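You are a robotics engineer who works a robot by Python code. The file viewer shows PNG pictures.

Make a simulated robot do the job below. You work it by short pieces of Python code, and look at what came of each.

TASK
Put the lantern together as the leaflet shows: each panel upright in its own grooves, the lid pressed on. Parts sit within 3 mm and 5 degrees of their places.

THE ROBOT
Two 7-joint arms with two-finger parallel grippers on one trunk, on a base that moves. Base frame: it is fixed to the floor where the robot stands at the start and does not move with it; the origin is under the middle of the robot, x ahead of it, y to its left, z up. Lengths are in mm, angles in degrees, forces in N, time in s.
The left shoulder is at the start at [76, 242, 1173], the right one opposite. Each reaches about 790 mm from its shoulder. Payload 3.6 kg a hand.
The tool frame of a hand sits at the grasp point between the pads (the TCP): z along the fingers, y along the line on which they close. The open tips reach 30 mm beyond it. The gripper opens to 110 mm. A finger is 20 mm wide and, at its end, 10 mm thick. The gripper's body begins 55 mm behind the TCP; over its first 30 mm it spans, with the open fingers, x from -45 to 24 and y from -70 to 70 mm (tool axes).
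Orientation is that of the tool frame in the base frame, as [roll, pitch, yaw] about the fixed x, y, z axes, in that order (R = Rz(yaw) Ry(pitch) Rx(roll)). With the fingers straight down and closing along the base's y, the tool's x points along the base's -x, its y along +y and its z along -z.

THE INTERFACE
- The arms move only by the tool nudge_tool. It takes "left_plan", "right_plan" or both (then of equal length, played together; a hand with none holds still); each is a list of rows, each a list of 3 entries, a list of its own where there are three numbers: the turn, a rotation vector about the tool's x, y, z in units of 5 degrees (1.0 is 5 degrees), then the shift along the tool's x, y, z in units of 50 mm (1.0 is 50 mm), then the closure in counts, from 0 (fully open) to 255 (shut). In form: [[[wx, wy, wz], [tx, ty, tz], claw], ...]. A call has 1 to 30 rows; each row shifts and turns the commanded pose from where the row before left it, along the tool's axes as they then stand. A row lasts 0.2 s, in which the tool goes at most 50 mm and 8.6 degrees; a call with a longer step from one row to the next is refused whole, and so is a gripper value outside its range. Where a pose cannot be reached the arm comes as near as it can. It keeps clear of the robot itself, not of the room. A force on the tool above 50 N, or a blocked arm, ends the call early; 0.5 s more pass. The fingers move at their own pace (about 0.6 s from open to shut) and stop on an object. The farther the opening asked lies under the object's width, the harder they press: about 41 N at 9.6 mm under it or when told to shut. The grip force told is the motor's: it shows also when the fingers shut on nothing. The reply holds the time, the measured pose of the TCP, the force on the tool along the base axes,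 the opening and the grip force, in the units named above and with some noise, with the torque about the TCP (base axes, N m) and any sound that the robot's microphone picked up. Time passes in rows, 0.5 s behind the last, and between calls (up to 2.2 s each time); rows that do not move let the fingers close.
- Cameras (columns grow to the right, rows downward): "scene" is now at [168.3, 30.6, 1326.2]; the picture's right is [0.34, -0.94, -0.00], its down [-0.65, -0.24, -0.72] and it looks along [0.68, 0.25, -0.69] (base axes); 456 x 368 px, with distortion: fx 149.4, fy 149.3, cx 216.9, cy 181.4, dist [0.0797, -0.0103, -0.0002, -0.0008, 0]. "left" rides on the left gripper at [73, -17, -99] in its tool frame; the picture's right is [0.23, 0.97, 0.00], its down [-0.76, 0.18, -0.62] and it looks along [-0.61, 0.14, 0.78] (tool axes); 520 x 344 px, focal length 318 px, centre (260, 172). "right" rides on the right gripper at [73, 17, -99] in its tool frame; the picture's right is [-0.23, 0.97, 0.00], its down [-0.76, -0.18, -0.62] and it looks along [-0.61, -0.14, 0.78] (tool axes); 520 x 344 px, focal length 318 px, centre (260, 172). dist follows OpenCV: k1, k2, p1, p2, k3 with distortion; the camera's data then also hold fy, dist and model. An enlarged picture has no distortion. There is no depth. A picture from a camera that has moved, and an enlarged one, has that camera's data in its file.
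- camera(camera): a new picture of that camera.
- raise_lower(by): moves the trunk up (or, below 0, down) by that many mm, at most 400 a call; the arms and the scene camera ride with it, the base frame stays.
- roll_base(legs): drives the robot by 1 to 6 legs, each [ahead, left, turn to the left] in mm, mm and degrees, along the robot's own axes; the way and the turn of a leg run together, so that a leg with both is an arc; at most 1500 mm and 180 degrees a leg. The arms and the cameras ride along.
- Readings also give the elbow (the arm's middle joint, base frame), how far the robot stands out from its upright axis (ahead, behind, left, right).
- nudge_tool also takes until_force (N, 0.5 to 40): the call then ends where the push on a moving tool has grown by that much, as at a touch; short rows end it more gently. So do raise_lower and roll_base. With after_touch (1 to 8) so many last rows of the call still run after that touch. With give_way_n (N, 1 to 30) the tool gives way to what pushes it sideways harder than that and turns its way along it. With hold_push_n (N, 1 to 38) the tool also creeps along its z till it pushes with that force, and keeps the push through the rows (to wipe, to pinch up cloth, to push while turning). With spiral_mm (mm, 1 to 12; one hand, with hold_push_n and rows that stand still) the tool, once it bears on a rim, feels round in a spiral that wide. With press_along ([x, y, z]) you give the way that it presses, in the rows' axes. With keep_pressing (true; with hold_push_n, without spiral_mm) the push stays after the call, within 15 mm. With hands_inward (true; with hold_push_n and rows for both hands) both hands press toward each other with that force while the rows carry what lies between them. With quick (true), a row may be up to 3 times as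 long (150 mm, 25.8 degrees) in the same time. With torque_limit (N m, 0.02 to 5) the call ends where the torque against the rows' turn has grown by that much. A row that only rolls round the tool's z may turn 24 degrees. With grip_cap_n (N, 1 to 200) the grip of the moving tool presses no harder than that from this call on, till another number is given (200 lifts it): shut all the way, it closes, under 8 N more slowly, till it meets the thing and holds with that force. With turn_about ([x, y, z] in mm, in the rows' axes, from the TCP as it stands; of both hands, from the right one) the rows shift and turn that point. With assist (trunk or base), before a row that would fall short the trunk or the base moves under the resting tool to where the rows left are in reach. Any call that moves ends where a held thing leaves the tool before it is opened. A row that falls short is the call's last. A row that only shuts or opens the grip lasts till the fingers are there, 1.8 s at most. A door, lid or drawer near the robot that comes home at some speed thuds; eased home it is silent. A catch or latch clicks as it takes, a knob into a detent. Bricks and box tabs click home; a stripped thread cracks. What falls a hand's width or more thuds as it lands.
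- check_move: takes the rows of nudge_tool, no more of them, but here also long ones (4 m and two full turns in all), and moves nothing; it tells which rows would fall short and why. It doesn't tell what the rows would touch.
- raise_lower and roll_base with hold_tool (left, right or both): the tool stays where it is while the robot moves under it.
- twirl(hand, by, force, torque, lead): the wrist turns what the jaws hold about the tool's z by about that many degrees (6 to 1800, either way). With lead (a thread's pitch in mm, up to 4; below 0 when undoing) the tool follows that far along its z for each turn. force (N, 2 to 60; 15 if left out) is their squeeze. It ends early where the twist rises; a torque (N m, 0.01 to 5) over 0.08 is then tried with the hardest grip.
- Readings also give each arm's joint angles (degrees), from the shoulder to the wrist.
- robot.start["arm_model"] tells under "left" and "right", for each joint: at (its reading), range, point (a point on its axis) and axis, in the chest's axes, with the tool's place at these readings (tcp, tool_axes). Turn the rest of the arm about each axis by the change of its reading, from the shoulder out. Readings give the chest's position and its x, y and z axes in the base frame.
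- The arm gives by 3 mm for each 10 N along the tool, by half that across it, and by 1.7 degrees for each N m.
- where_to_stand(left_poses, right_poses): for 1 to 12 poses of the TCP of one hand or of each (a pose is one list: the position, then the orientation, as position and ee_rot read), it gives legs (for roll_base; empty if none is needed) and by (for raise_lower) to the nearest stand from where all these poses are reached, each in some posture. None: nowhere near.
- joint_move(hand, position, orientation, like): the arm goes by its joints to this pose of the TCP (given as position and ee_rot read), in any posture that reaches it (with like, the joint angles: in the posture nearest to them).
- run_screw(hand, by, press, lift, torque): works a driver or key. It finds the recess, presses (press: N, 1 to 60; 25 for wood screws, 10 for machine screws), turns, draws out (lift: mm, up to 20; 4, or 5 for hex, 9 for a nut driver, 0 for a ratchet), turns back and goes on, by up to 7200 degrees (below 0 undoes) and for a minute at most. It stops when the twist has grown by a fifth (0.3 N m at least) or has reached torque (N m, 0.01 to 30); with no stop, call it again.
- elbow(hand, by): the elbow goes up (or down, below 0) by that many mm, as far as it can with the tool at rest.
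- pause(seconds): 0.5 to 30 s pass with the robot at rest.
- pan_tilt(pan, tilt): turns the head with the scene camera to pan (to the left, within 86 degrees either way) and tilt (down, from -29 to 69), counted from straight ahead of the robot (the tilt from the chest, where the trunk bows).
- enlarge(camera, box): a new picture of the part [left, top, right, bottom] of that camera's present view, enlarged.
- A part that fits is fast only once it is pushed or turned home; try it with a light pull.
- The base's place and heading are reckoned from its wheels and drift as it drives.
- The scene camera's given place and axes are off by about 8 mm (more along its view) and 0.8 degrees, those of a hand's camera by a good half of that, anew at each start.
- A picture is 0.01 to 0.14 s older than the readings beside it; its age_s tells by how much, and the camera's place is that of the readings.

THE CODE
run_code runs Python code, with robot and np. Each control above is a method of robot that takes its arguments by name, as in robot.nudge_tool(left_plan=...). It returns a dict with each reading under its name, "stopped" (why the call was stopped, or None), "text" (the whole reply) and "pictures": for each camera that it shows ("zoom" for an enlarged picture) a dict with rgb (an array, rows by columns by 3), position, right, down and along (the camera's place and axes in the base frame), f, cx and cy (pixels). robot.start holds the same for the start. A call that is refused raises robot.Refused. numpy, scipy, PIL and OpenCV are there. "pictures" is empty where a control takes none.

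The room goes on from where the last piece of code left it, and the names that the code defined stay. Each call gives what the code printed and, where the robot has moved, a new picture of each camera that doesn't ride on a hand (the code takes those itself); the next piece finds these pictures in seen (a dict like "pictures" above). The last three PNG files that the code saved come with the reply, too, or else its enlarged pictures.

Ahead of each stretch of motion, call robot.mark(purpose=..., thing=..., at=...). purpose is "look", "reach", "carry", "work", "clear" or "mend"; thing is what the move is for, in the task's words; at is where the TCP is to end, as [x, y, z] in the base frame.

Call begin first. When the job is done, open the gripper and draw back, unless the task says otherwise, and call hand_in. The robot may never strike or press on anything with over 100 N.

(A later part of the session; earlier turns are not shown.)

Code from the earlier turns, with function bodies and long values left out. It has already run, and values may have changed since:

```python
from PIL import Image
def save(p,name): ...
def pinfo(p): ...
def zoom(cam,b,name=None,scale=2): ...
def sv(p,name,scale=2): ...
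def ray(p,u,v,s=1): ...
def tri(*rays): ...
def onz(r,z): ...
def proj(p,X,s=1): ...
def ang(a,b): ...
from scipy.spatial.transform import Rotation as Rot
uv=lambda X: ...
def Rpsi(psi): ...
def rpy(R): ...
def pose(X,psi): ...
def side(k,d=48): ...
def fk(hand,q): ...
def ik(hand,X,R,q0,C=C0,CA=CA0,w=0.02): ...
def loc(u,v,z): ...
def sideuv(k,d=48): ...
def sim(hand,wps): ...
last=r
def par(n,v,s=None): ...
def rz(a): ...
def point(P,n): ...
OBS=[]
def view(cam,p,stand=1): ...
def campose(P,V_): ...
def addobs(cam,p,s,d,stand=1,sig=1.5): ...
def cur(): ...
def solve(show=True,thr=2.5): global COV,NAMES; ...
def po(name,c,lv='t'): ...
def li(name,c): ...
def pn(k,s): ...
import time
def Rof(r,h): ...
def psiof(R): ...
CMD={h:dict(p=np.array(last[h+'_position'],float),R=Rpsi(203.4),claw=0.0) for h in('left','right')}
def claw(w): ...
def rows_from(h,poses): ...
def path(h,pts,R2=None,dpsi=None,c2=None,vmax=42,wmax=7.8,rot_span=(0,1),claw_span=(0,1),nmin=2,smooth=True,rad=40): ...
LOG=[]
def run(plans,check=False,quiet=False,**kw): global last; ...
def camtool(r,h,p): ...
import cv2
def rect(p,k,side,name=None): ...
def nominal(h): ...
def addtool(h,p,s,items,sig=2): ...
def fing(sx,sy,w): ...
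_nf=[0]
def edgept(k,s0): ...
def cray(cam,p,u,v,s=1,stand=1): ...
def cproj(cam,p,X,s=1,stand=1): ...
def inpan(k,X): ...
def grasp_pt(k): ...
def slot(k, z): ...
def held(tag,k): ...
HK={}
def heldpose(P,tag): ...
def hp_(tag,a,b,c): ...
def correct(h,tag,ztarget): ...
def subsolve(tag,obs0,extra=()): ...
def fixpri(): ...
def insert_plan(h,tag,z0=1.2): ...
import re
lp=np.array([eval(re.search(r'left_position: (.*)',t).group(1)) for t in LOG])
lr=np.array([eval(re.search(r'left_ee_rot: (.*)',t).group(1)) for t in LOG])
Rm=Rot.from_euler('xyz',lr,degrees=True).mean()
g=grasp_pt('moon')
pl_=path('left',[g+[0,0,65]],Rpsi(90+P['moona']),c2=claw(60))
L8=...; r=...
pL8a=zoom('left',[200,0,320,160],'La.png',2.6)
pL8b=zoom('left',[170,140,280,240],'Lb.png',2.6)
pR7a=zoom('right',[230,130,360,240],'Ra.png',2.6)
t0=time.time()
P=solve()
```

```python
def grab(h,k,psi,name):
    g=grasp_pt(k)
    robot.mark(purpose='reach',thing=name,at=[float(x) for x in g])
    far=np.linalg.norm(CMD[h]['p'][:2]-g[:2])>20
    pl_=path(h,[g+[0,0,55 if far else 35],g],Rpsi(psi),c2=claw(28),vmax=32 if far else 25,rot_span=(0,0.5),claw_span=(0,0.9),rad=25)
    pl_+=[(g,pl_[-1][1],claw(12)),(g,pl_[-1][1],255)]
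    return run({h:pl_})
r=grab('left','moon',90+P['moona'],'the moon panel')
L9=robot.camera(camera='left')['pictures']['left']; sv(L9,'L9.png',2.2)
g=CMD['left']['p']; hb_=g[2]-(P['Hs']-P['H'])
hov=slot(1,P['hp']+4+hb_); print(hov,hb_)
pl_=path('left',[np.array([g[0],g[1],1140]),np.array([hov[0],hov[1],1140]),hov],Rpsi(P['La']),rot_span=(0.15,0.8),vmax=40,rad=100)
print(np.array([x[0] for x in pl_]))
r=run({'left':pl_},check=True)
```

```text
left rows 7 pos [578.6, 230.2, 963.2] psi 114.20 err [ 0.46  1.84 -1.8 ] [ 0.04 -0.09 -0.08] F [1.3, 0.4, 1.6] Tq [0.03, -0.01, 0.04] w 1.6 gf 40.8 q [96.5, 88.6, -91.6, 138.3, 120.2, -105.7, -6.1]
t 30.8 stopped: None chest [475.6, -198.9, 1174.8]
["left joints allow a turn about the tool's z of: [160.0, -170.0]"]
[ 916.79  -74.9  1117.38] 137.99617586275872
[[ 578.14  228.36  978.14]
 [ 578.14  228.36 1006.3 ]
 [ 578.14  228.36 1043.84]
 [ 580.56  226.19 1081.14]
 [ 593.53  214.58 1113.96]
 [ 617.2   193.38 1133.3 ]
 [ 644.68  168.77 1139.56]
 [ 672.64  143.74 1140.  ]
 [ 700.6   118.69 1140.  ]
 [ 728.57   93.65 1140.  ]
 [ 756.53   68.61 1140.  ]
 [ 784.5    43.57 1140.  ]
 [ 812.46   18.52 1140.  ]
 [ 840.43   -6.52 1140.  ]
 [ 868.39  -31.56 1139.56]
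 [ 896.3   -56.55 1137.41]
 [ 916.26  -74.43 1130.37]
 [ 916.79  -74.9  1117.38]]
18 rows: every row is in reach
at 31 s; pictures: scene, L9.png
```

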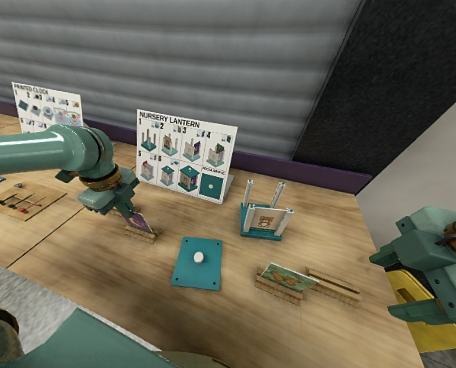

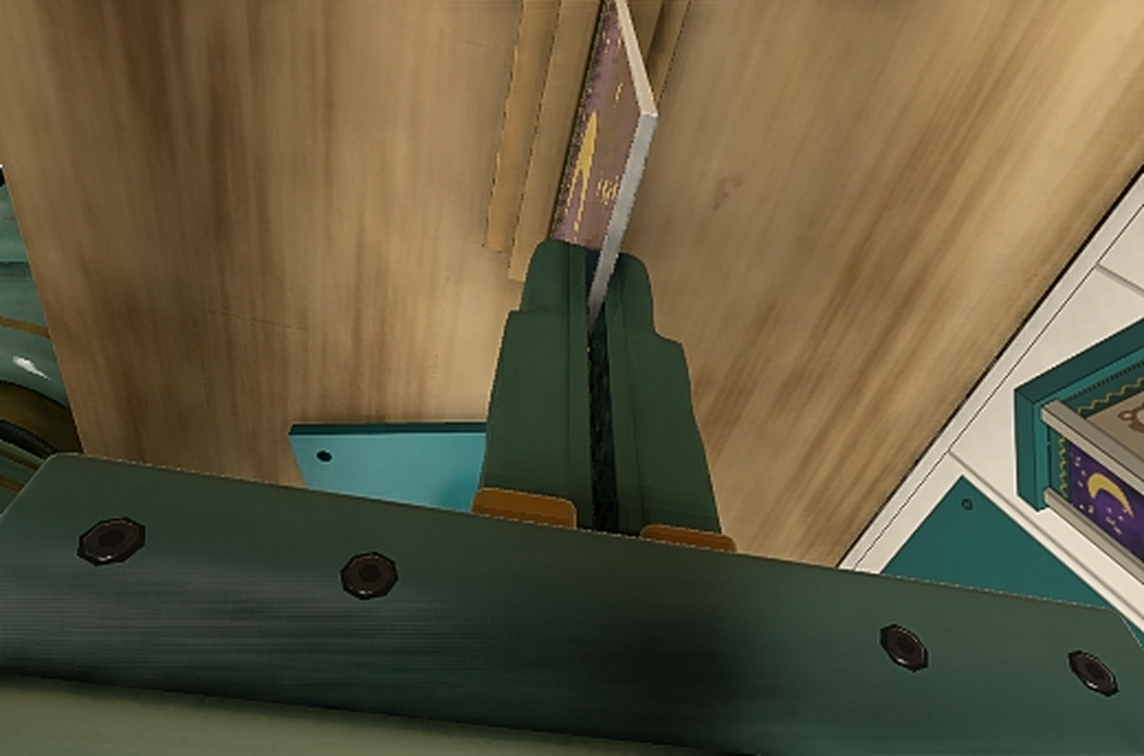

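```python
robot.mark(purpose='carry',thing='the moon panel',at=[float(hov[0]),float(hov[1]),float(P['hb']+hb_)])
r=run({'left':pl_})
L10=robot.camera(camera='left')['pictures']['left']; sv(L10,'L10.png',2.2)
ps10=zoom('scene',[240,130,330,222],'s.png',2.6)
ps10a=zoom('scene',[262,174,306,214],'sa.png',2.8)
```

```text
left rows 18 pos [917.7, -74.5, 1118.0] psi 37.30 err [0.91 0.4  0.62] [-0.04  0.22 -0.1 ] F [0.4, -0.7, -1.0] Tq [0.03, -0.02, 0.02] w 1.6 gf 41.2 q [110.6, -5.2, -79.7, 60.3, 142.9, -130.4, -51.6]
t 34.9 stopped: None chest [476.0, -198.6, 1174.2]
["left joints allow a turn about the tool's z of: [140.0, -250.0]"]
at 35 s; pictures: scene, L10.png, s.png, sa.png
```

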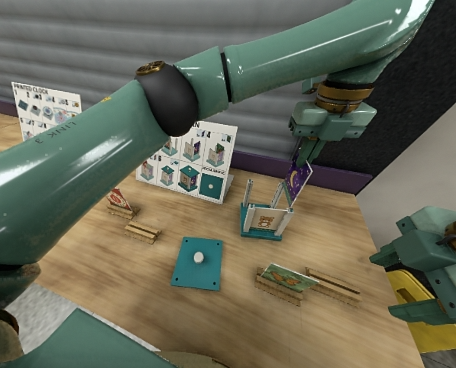

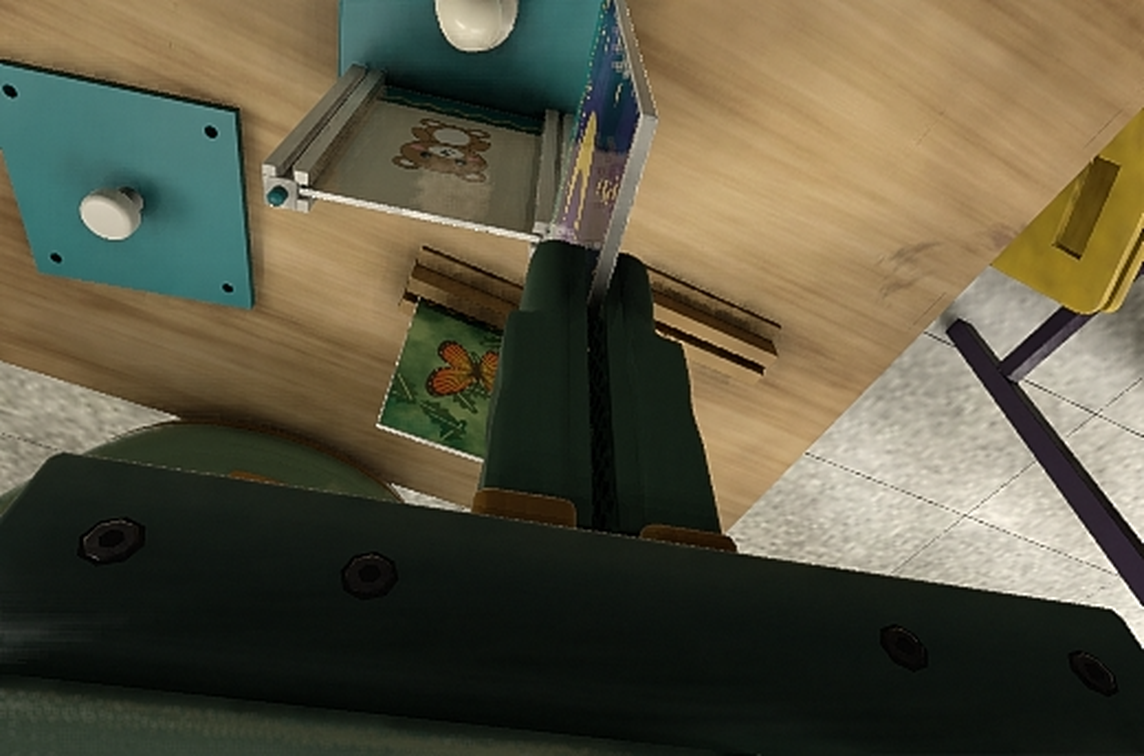

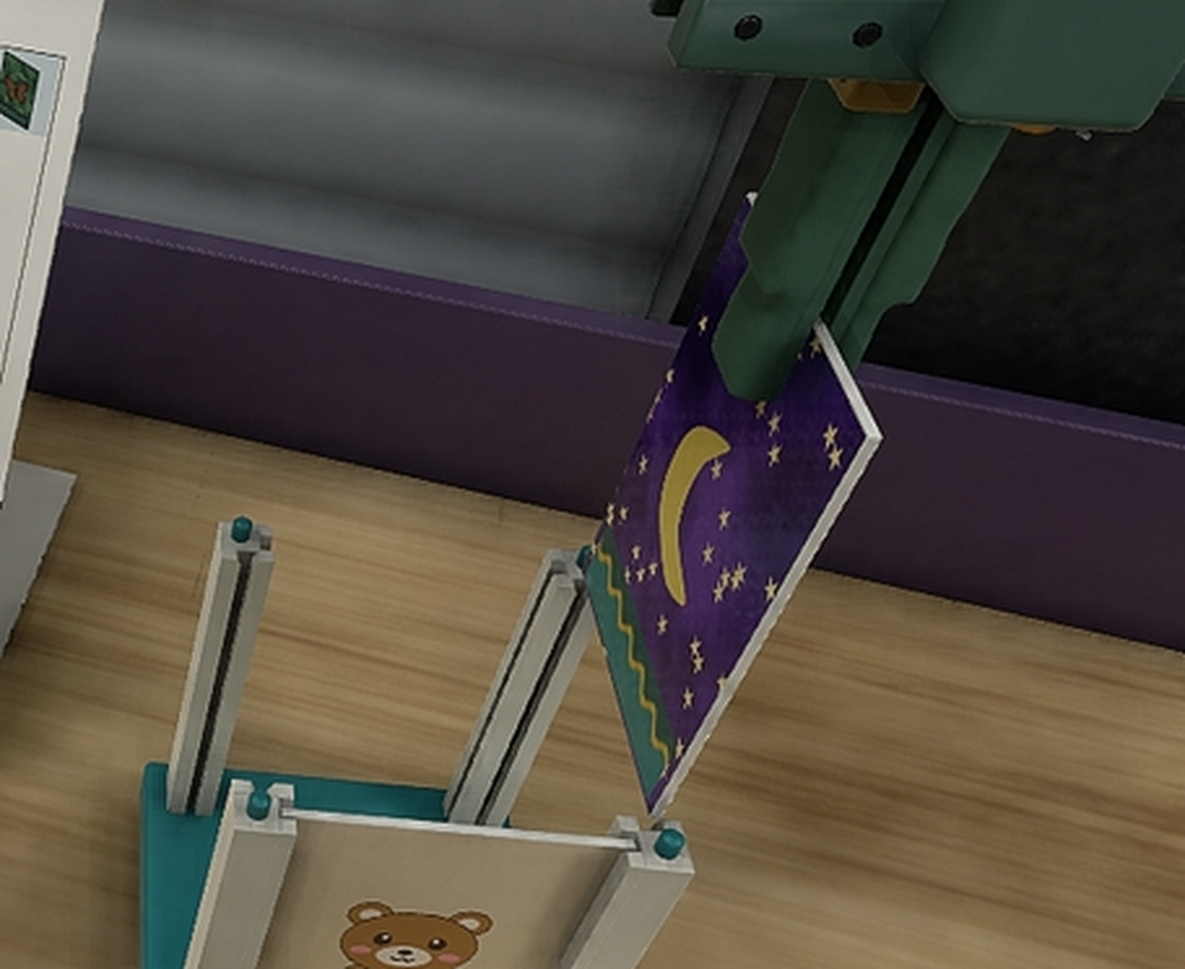

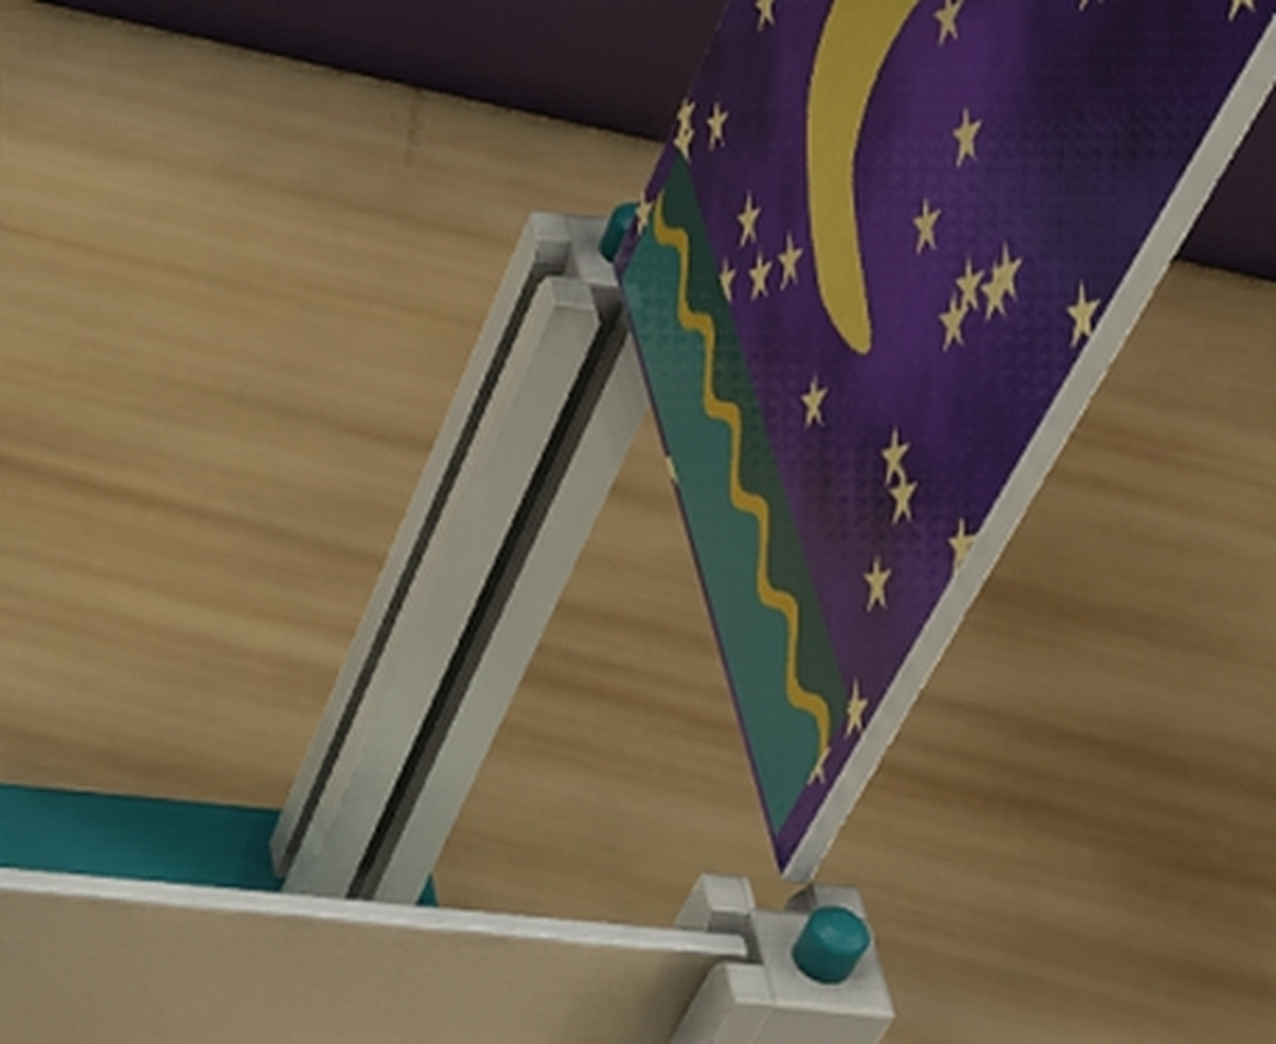

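```python
pL10a=zoom('left',[215,0,320,135],'La.png',2.6)
pL10b=zoom('left',[0,15,190,145],'Lb.png',2.6)
ps10b=zoom('scene',[286,142,322,178],'sb.png',2.4)
```

```text
at 35 s; pictures: La.png, Lb.png, sb.png
```

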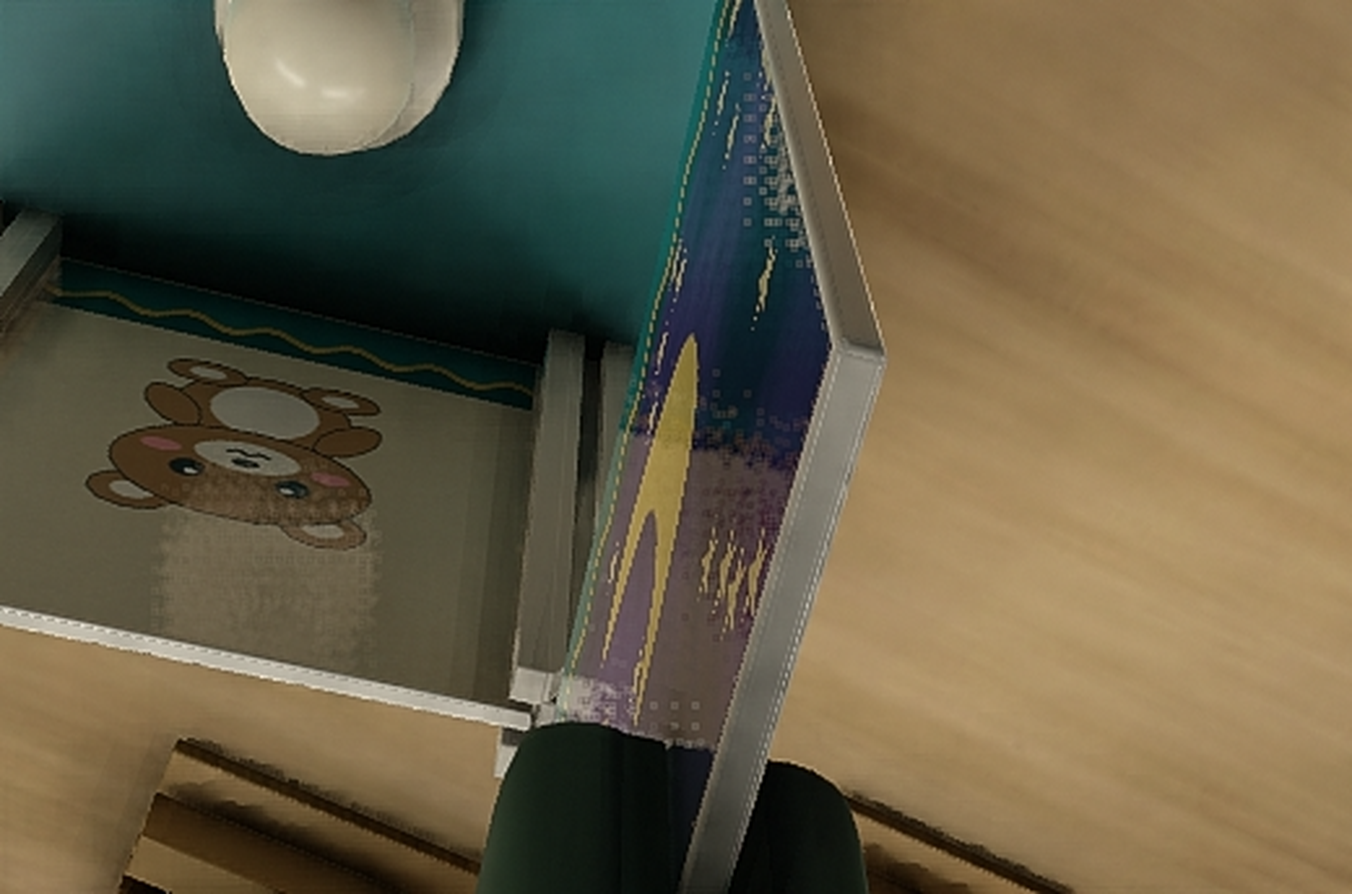

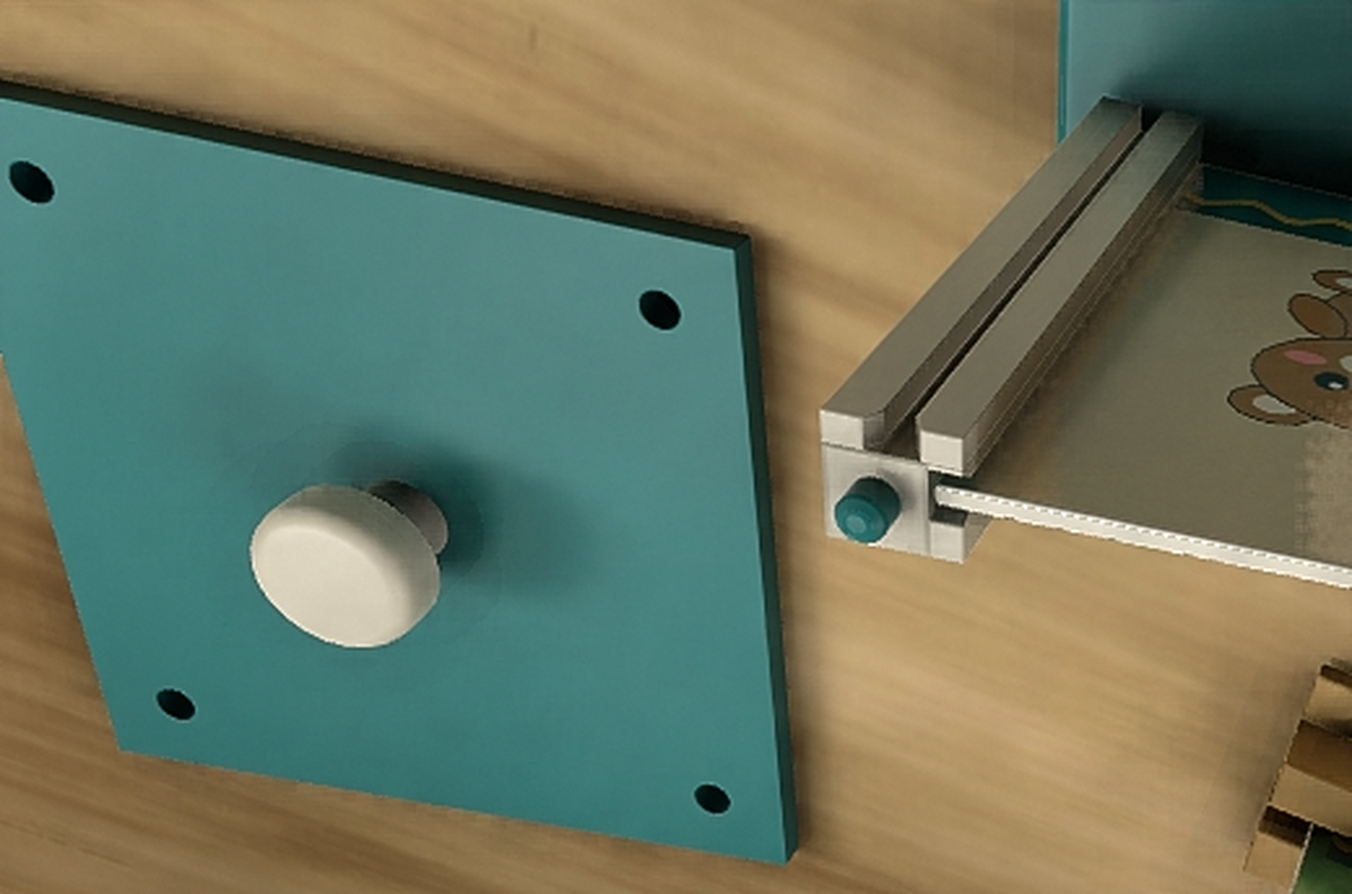

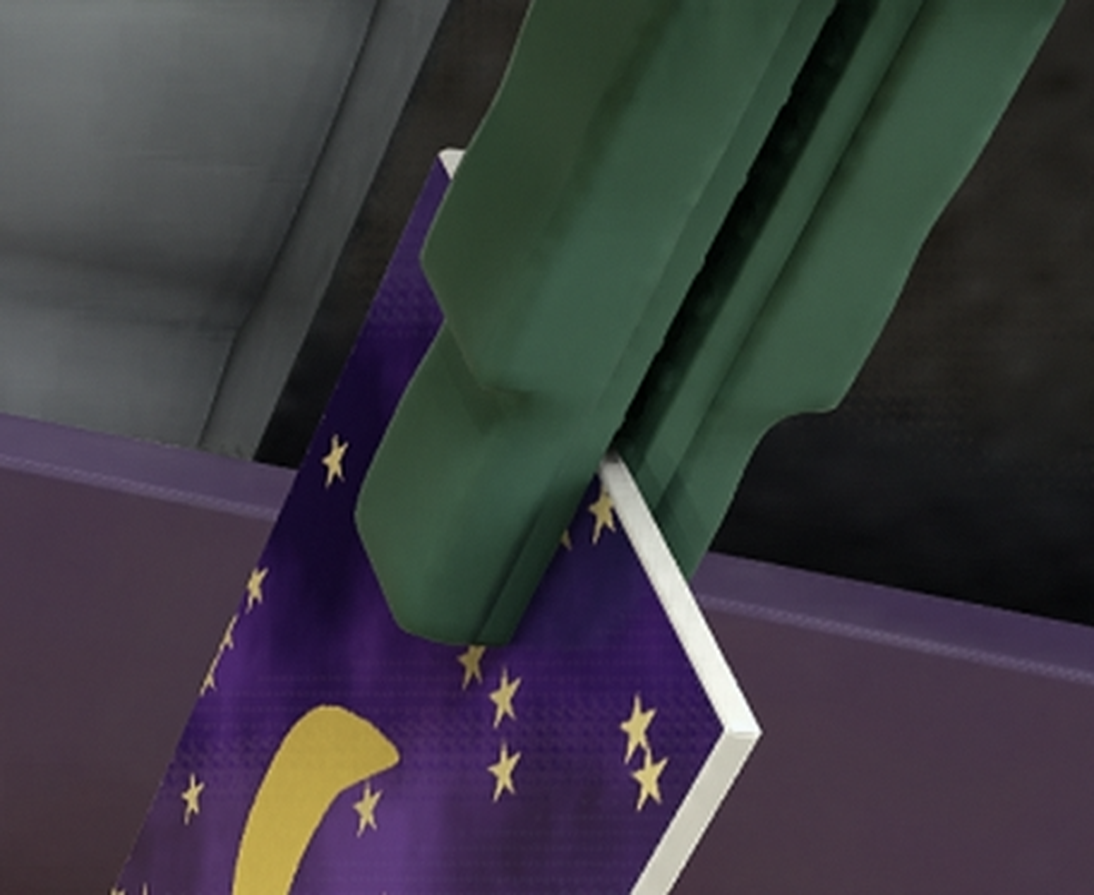

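```python
n0=len(OBS); NF0=_nf[0]; held('C',1)
addobs('scene',ps10a,2.8,[(hp_('C',1,'L','bot'),(781,875)),(hp_('C',-1,'L','bot'),(807,883)),(hp_('C',1,'R','bot'),(614,269)),(hp_('C',1,'bL','bb'),(777,838)),(hp_('C',1,'bR','bb'),(622,283)),(hp_('C',1,'bR','bh'),(676,147)),(hp_('C',1,'bL','bh'),(848,682)),
 (po('BR','oi'),(530,211)),(po('BR','ii'),(554,309)),(po('FR','ii'),(701,874)),(po('FR','io'),(858,887)),(po('FR','oi'),(733,1001)),(po('FR','oo'),(893,1016)),(po('FR','og'),(776,1005)),(po('BR','oi','b'),(270,853))])
addobs('scene',ps10b,2.4,[(hp_('C',1,'R','top'),(439,152)),(hp_('C',1,'L','top'),(724,733)),(hp_('C',-1,'L','top'),(762,733))])
addobs('scene',ps10,2.6,{po('BL','oo'):(218,523),po('BL','io'):(221,560),po('BL','ii'):(273,565),po('FL','io'):(232,782),po('FL','oo'):(235,823),po('FL','oi'):(295,826)})
addobs('left',pL10a,2.6,[(hp_('C',1,'R','top'),(833,343)),(hp_('C',-1,'R','top'),(886,354)),(hp_('C',-1,'R',80),(791,1)),(hp_('C',1,'R',80),(755,1)),(hp_('C',-1,-10,'top'),(736,890)),(hp_('C',1,-10,'top'),(680,890)),
 (po('FR','ii'),(513,668)),(po('FR','oi'),(496,776)),(po('FR','ii','b'),(550,330))])
addobs('left',pL10b,2.6,{po('FL','io'):(820,410),po('FL','ii'):(964,437),po('FL','oo'):(826,537),po('FL','oi'):(964,562),po('FL','og'):(929,556),po('FL','io','b'):(1102,98),po('FL','ii','b'):(1204,120),
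 li('BL','h'):(32,182),li('BR','h'):(659,310),li('FR','h'):(712,799),li('FL','h'):(176,704),li('BR','c'):(733,250),li('FR','c'):(786,864),li('FL','c'):(120,750),li('BR','b'):(750,235)})
fixpri(); P=subsolve('C',n0); P=solve()
```

```text
rms 1.87
  big v12 scene C1Rbot [-2.24 -3.17]
  big v12 scene C1bLbh [ 0.6  13.03]
  big v12 scene ('post', 1, -1, 'oi', 'b') [-0.1  -4.51]
  big v12 scene ('post', -1, 1, 'oo', 't') [-0.01  3.61]
  big v12 scene ('post', -1, 1, 'oi', 't') [1.28 5.47]
  big v13 left C-1Rtop [2.13 0.92]
  big v13 left C-1-10top [-4.18 -0.56]
  big v13 left ('post', -1, -1, 'ii', 't') [ 2.05 -0.93]
C_n=0.84±0.13; C_e=0.27±0.21; C_z=5.12±0.22; C_yaw=0.14±0.10; C_roll=-0.06±0.09; C_tilt=-0.06±0.06; v12_t0=0.09±0.44; v12_r0=0.12±0.07; v12_t1=1.14±0.63; v12_r1=-0.03±0.05; v12_t2=0.02±0.40; v12_r2=-0.07±0.06; v13_t0=-1.37±0.18; v13_r0=-0.04±0.04; v13_t1=0.09±0.22; v13_r1=0.06±0.03; v13_t2=0.65±0.35; v13_r2=0.09±0.04
rms 0.94 n 255
  big v2 scene ('post', -1, 1, 'oo', 't') [ 2.67 -2.05]
  big v12 scene C1Rbot [-2.3  -2.79]
  big v12 scene C1bLbh [ 0.84 12.3 ]
  big v12 scene ('post', 1, -1, 'oi', 'b') [-0.01 -4.08]
  big v12 scene ('post', -1, 1, 'oo', 't') [-0.08  3.62]
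  big v12 scene ('post', -1, 1, 'oi', 't') [1.23 5.48]
  big v13 left C-1-10top [-4.08 -0.56]
T=820.82±0.84; Lx=886.75±0.38; Ly=-35.24±0.36; La=37.43±0.07; o=57.97±0.10; i=42.04±0.07; hb=844.97±0.80; hp=975.37±0.74; Dx=649.35±0.42; Dy=21.55±0.39; Da=38.09±0.07; dl=65.76±0.11; dp=51.98±0.10; dt=828.28±0.82; W=90.50±0.17; Hs=956.05±0.74; pomx=574.90±0.70; pomy=369.43±0.75; poma=24.13±0.28; moonx=582.39±0.55; moony=230.27±0.52; moona=24.29±0.15; buttx=752.95±0.40; butty=-175.41±0.45; butta=24.04±0.16; bearx=851.74±0.45; beary=-273.31±0.53; beara=24.19±0.16; scene_t0=2.47±0.63; scene_r0=-0.69±0.06; scene_t1=3.87±0.73; scene_r1=-0.13±0.07; scene_t2=6.29±1.12; scene_r2=-0.52±0.07; scene_f=0.0010; left_t0=-1.78±0.24; left_r0=-0.09±0.07; left_t1=-1.83±0.37; left_r1=-0.20±0.08; left_t2=-4.15±0.74; left_r2=0.09±0.05; left_f=-0.0006; right_t0=3.78±0.21; right_r0=-0.26±0.07; right_t1=-0.47±0.38; right_r1=-0.13±0.07; right_t2=4.50±0.87; right_r2=-0.08±0.07; right_f=-0.0003; od_x=-1.57±0.96; od_y=-3.82±1.16; od_a=0.07±0.09; fx=9.72±0.07; fz=29.92±0.49; fo=1.10±0.20; g=46.01±0.10; H=129.12±0.37; th=2.96±0.06; bw=40.86±0.10; bh=23.42±0.22; bb=1.40±0.21; A_n=0.98±0.16; A_e=-0.33±0.14; A_z=7.01±0.30; A_yaw=-0.59±0.12; A_roll=-0.01±0.09; A_tilt=-0.14±0.09; B_n=0.15±0.20; B_e=0.98±0.16; B_z=1.29±0.37; B_yaw=0.05±0.14; B_roll=0.08±0.11; B_tilt=-0.19±0.11; C_n=0.77±0.16; C_e=0.16±0.27; C_z=4.92±0.33; C_yaw=0.14±0.12; C_roll=-0.07±0.10; C_tilt=-0.10±0.08
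at 35 s; pictures: none, as the robot has not moved
```

```python
def prune(thr=3):
    P=cur(); keep=[]
    for o in OBS:
        V_,n,m,s=o; t,R,k=campose(P,V_); d=R.T@(point(P,n)-t)
        if np.abs((k*d[:2]/d[2]-m)/s).max()<thr: keep.append(o)
    print('dropped',len(OBS)-len(keep)); OBS[:]=keep
prune(2.7); P=solve(show=False); print({k:round(v,2) for k,v in P.items() if k.startswith('C_')})
def overlay(cam,p,s,tag,name,crop=None):
    P=cur(); im=np.array(Image.fromarray(p['rgb']).resize((int(p['rgb'].shape[1]*s),int(p['rgb'].shape[0]*s)),Image.LANCZOS))
    def dots(a,b,col,n=12):
        for X in np.linspace(a,b,n):
            u,v=cproj(cam,p,X,s)
            if abs(u)<5000 and abs(v)<5000: cv2.circle(im,(int(round(u*16)),int(round(v*16))),24,col,-1,cv2.LINE_AA,4)
    if tag:
        o,R=heldpose(P,tag)
        for a,col in((-1,(255,0,0)),(1,(0,255,0))):
            c=[o+R@np.array([a*P['th']/2,b*P['W']/2,h]) for b,h in((1,0),(-1,0),(-1,P['H']),(1,P['H']))]
            for i in range(4): dots(c[i],c[(i+1)%4],col,16)
    for nm in('FL','FR','BL','BR'):
        for lv in 'tb':
            for c in('oo','oi','ii','io','og','go'): X=point(P,po(nm,c,lv)); dots(X,X,(0,0,255),1)
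    Image.fromarray(im).save(name)
ps10c=zoom('scene',[280,200,296,213],None); ps10d=zoom('scene',[272,178,288,191],None)
overlay('scene',ps10c,2.2,'C','o1.png'); overlay('scene',ps10d,2.2,'C','o2.png'); overlay('left',pL10a,2.6,'C','o3.png')
```

```text
dropped 6
{'C_n': np.float64(0.8), 'C_e': np.float64(0.15), 'C_z': np.float64(4.94), 'C_yaw': np.float64(0.11), 'C_roll': np.float64(-0.06), 'C_tilt': np.float64(-0.08)}
at 35 s; pictures: o1.png, o2.png, o3.png
```

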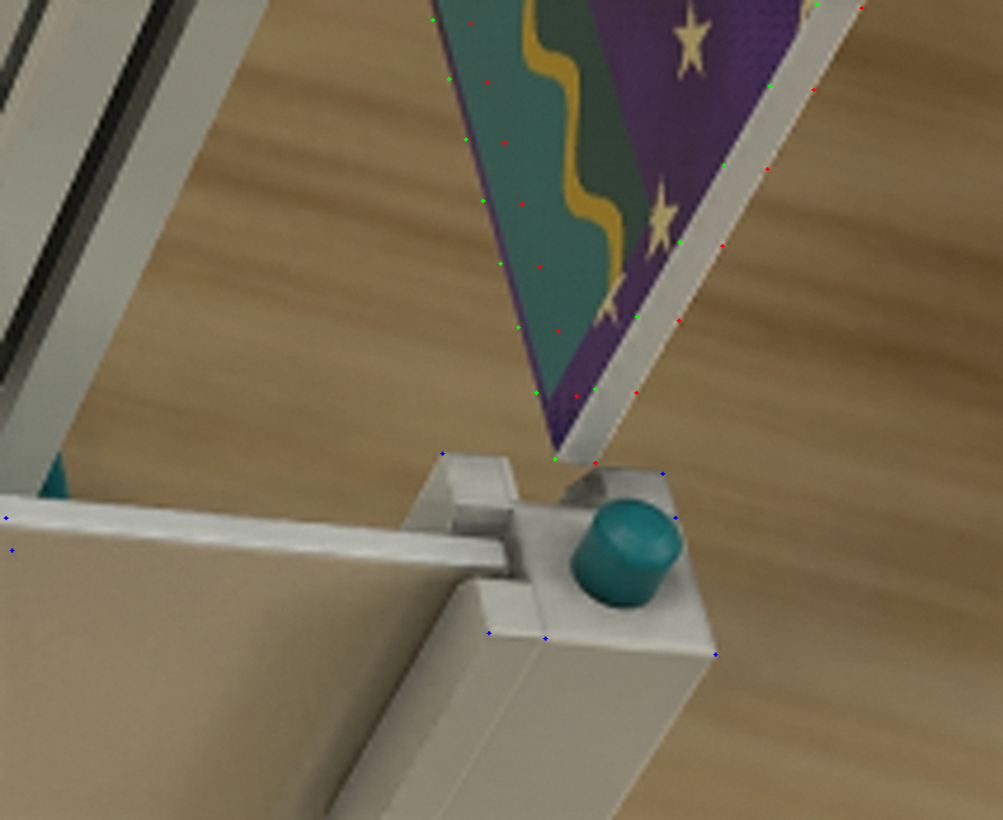

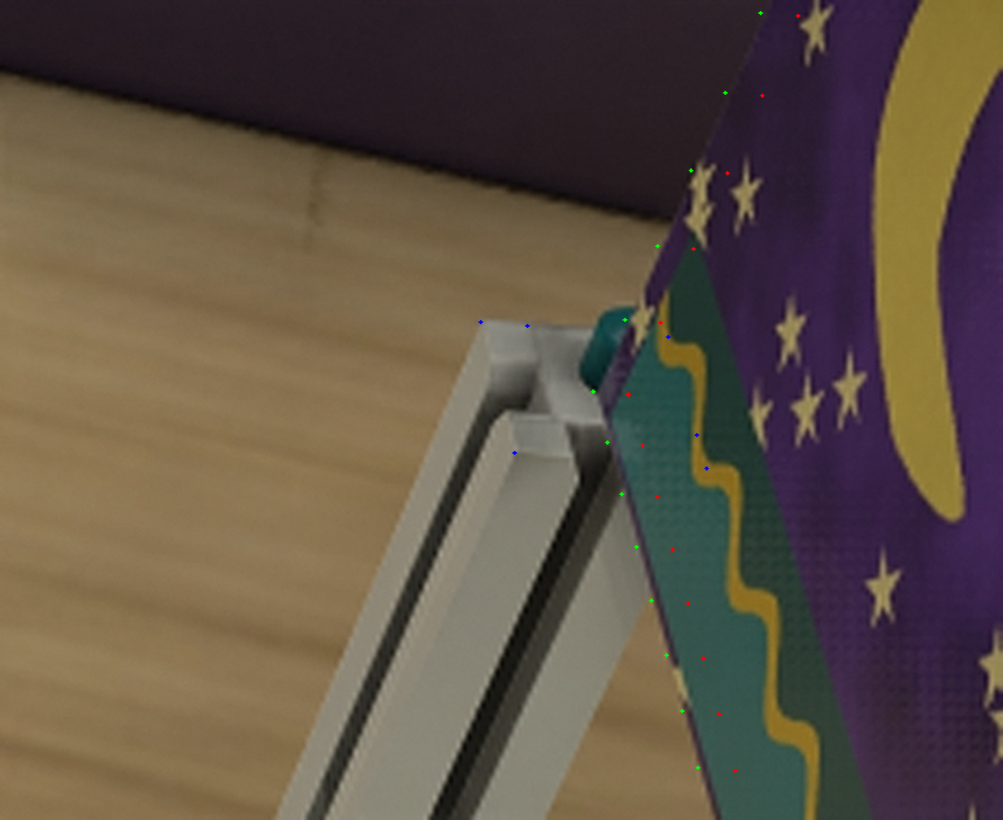

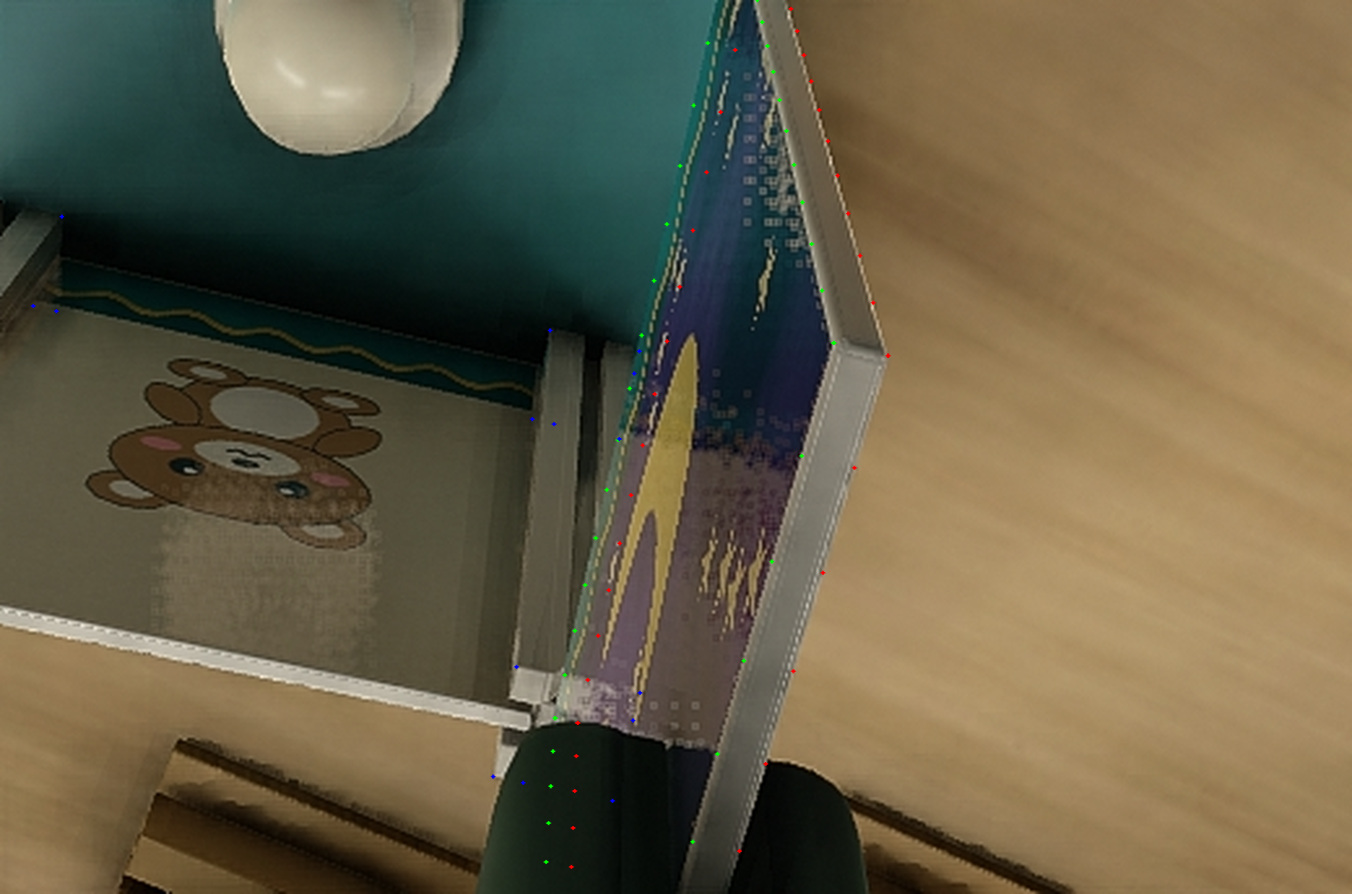

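```python
def lower(h,tag,z=1.4):
    before=np.array(last[h+'_position']); Rb=Rof(last,h); o,R=heldpose(cur(),tag)
    p2,R2=correct(h,tag,z); print('step',p2-CMD[h]['p'])
    r=run({h:path(h,[p2],R2,nmin=2)})
    dR=Rof(r,h)@Rb.T; o2=np.array(r[h+'_position'])+dR@(o-before); Q=rz(P['La']+90*HK[tag])
    print('by readings n,e,z:',Q.T@(o2-np.array([P['Lx'],P['Ly'],P['hp']]))+[50,0,0],'rot',np.degrees(Rot.from_matrix(Q.T@dR@R).as_rotvec()))
    return r
print(last['left_position'])
r=lower('left','C')
ps11a=zoom('scene',[262,174,306,214],'sa.png',2.8)
pL11a=zoom('left',[215,0,320,135],'La.png',2.6)
pL11b=zoom('left',[0,15,190,145],'Lb.png',2.6)
ps11b=zoom('scene',[286,142,322,178],None)
```

```text
[917.7, -74.5, 1118.0]
step [ 0.6  -0.31 -3.54]
left rows 2 pos [916.5, -74.2, 1114.7] psi 37.30 err [-0.89  1.01  0.86] [0.06 0.22 0.01] F [0.5, -1.0, -0.5] Tq [0.02, 0.03, 0.0] w 1.6 gf 41.4 q [110.0, -5.0, -79.7, 61.0, 142.3, -130.0, -51.5]
t 36.3 stopped: None chest [476.1, -198.8, 1174.2]
["left joints allow a turn about the tool's z of: [140.0, -250.0]"]
by readings n,e,z: [1.77 0.92 1.64] rot [-0.06 -0.08  0.11]
at 36 s; pictures: scene, sa.png, La.png, Lb.png
```

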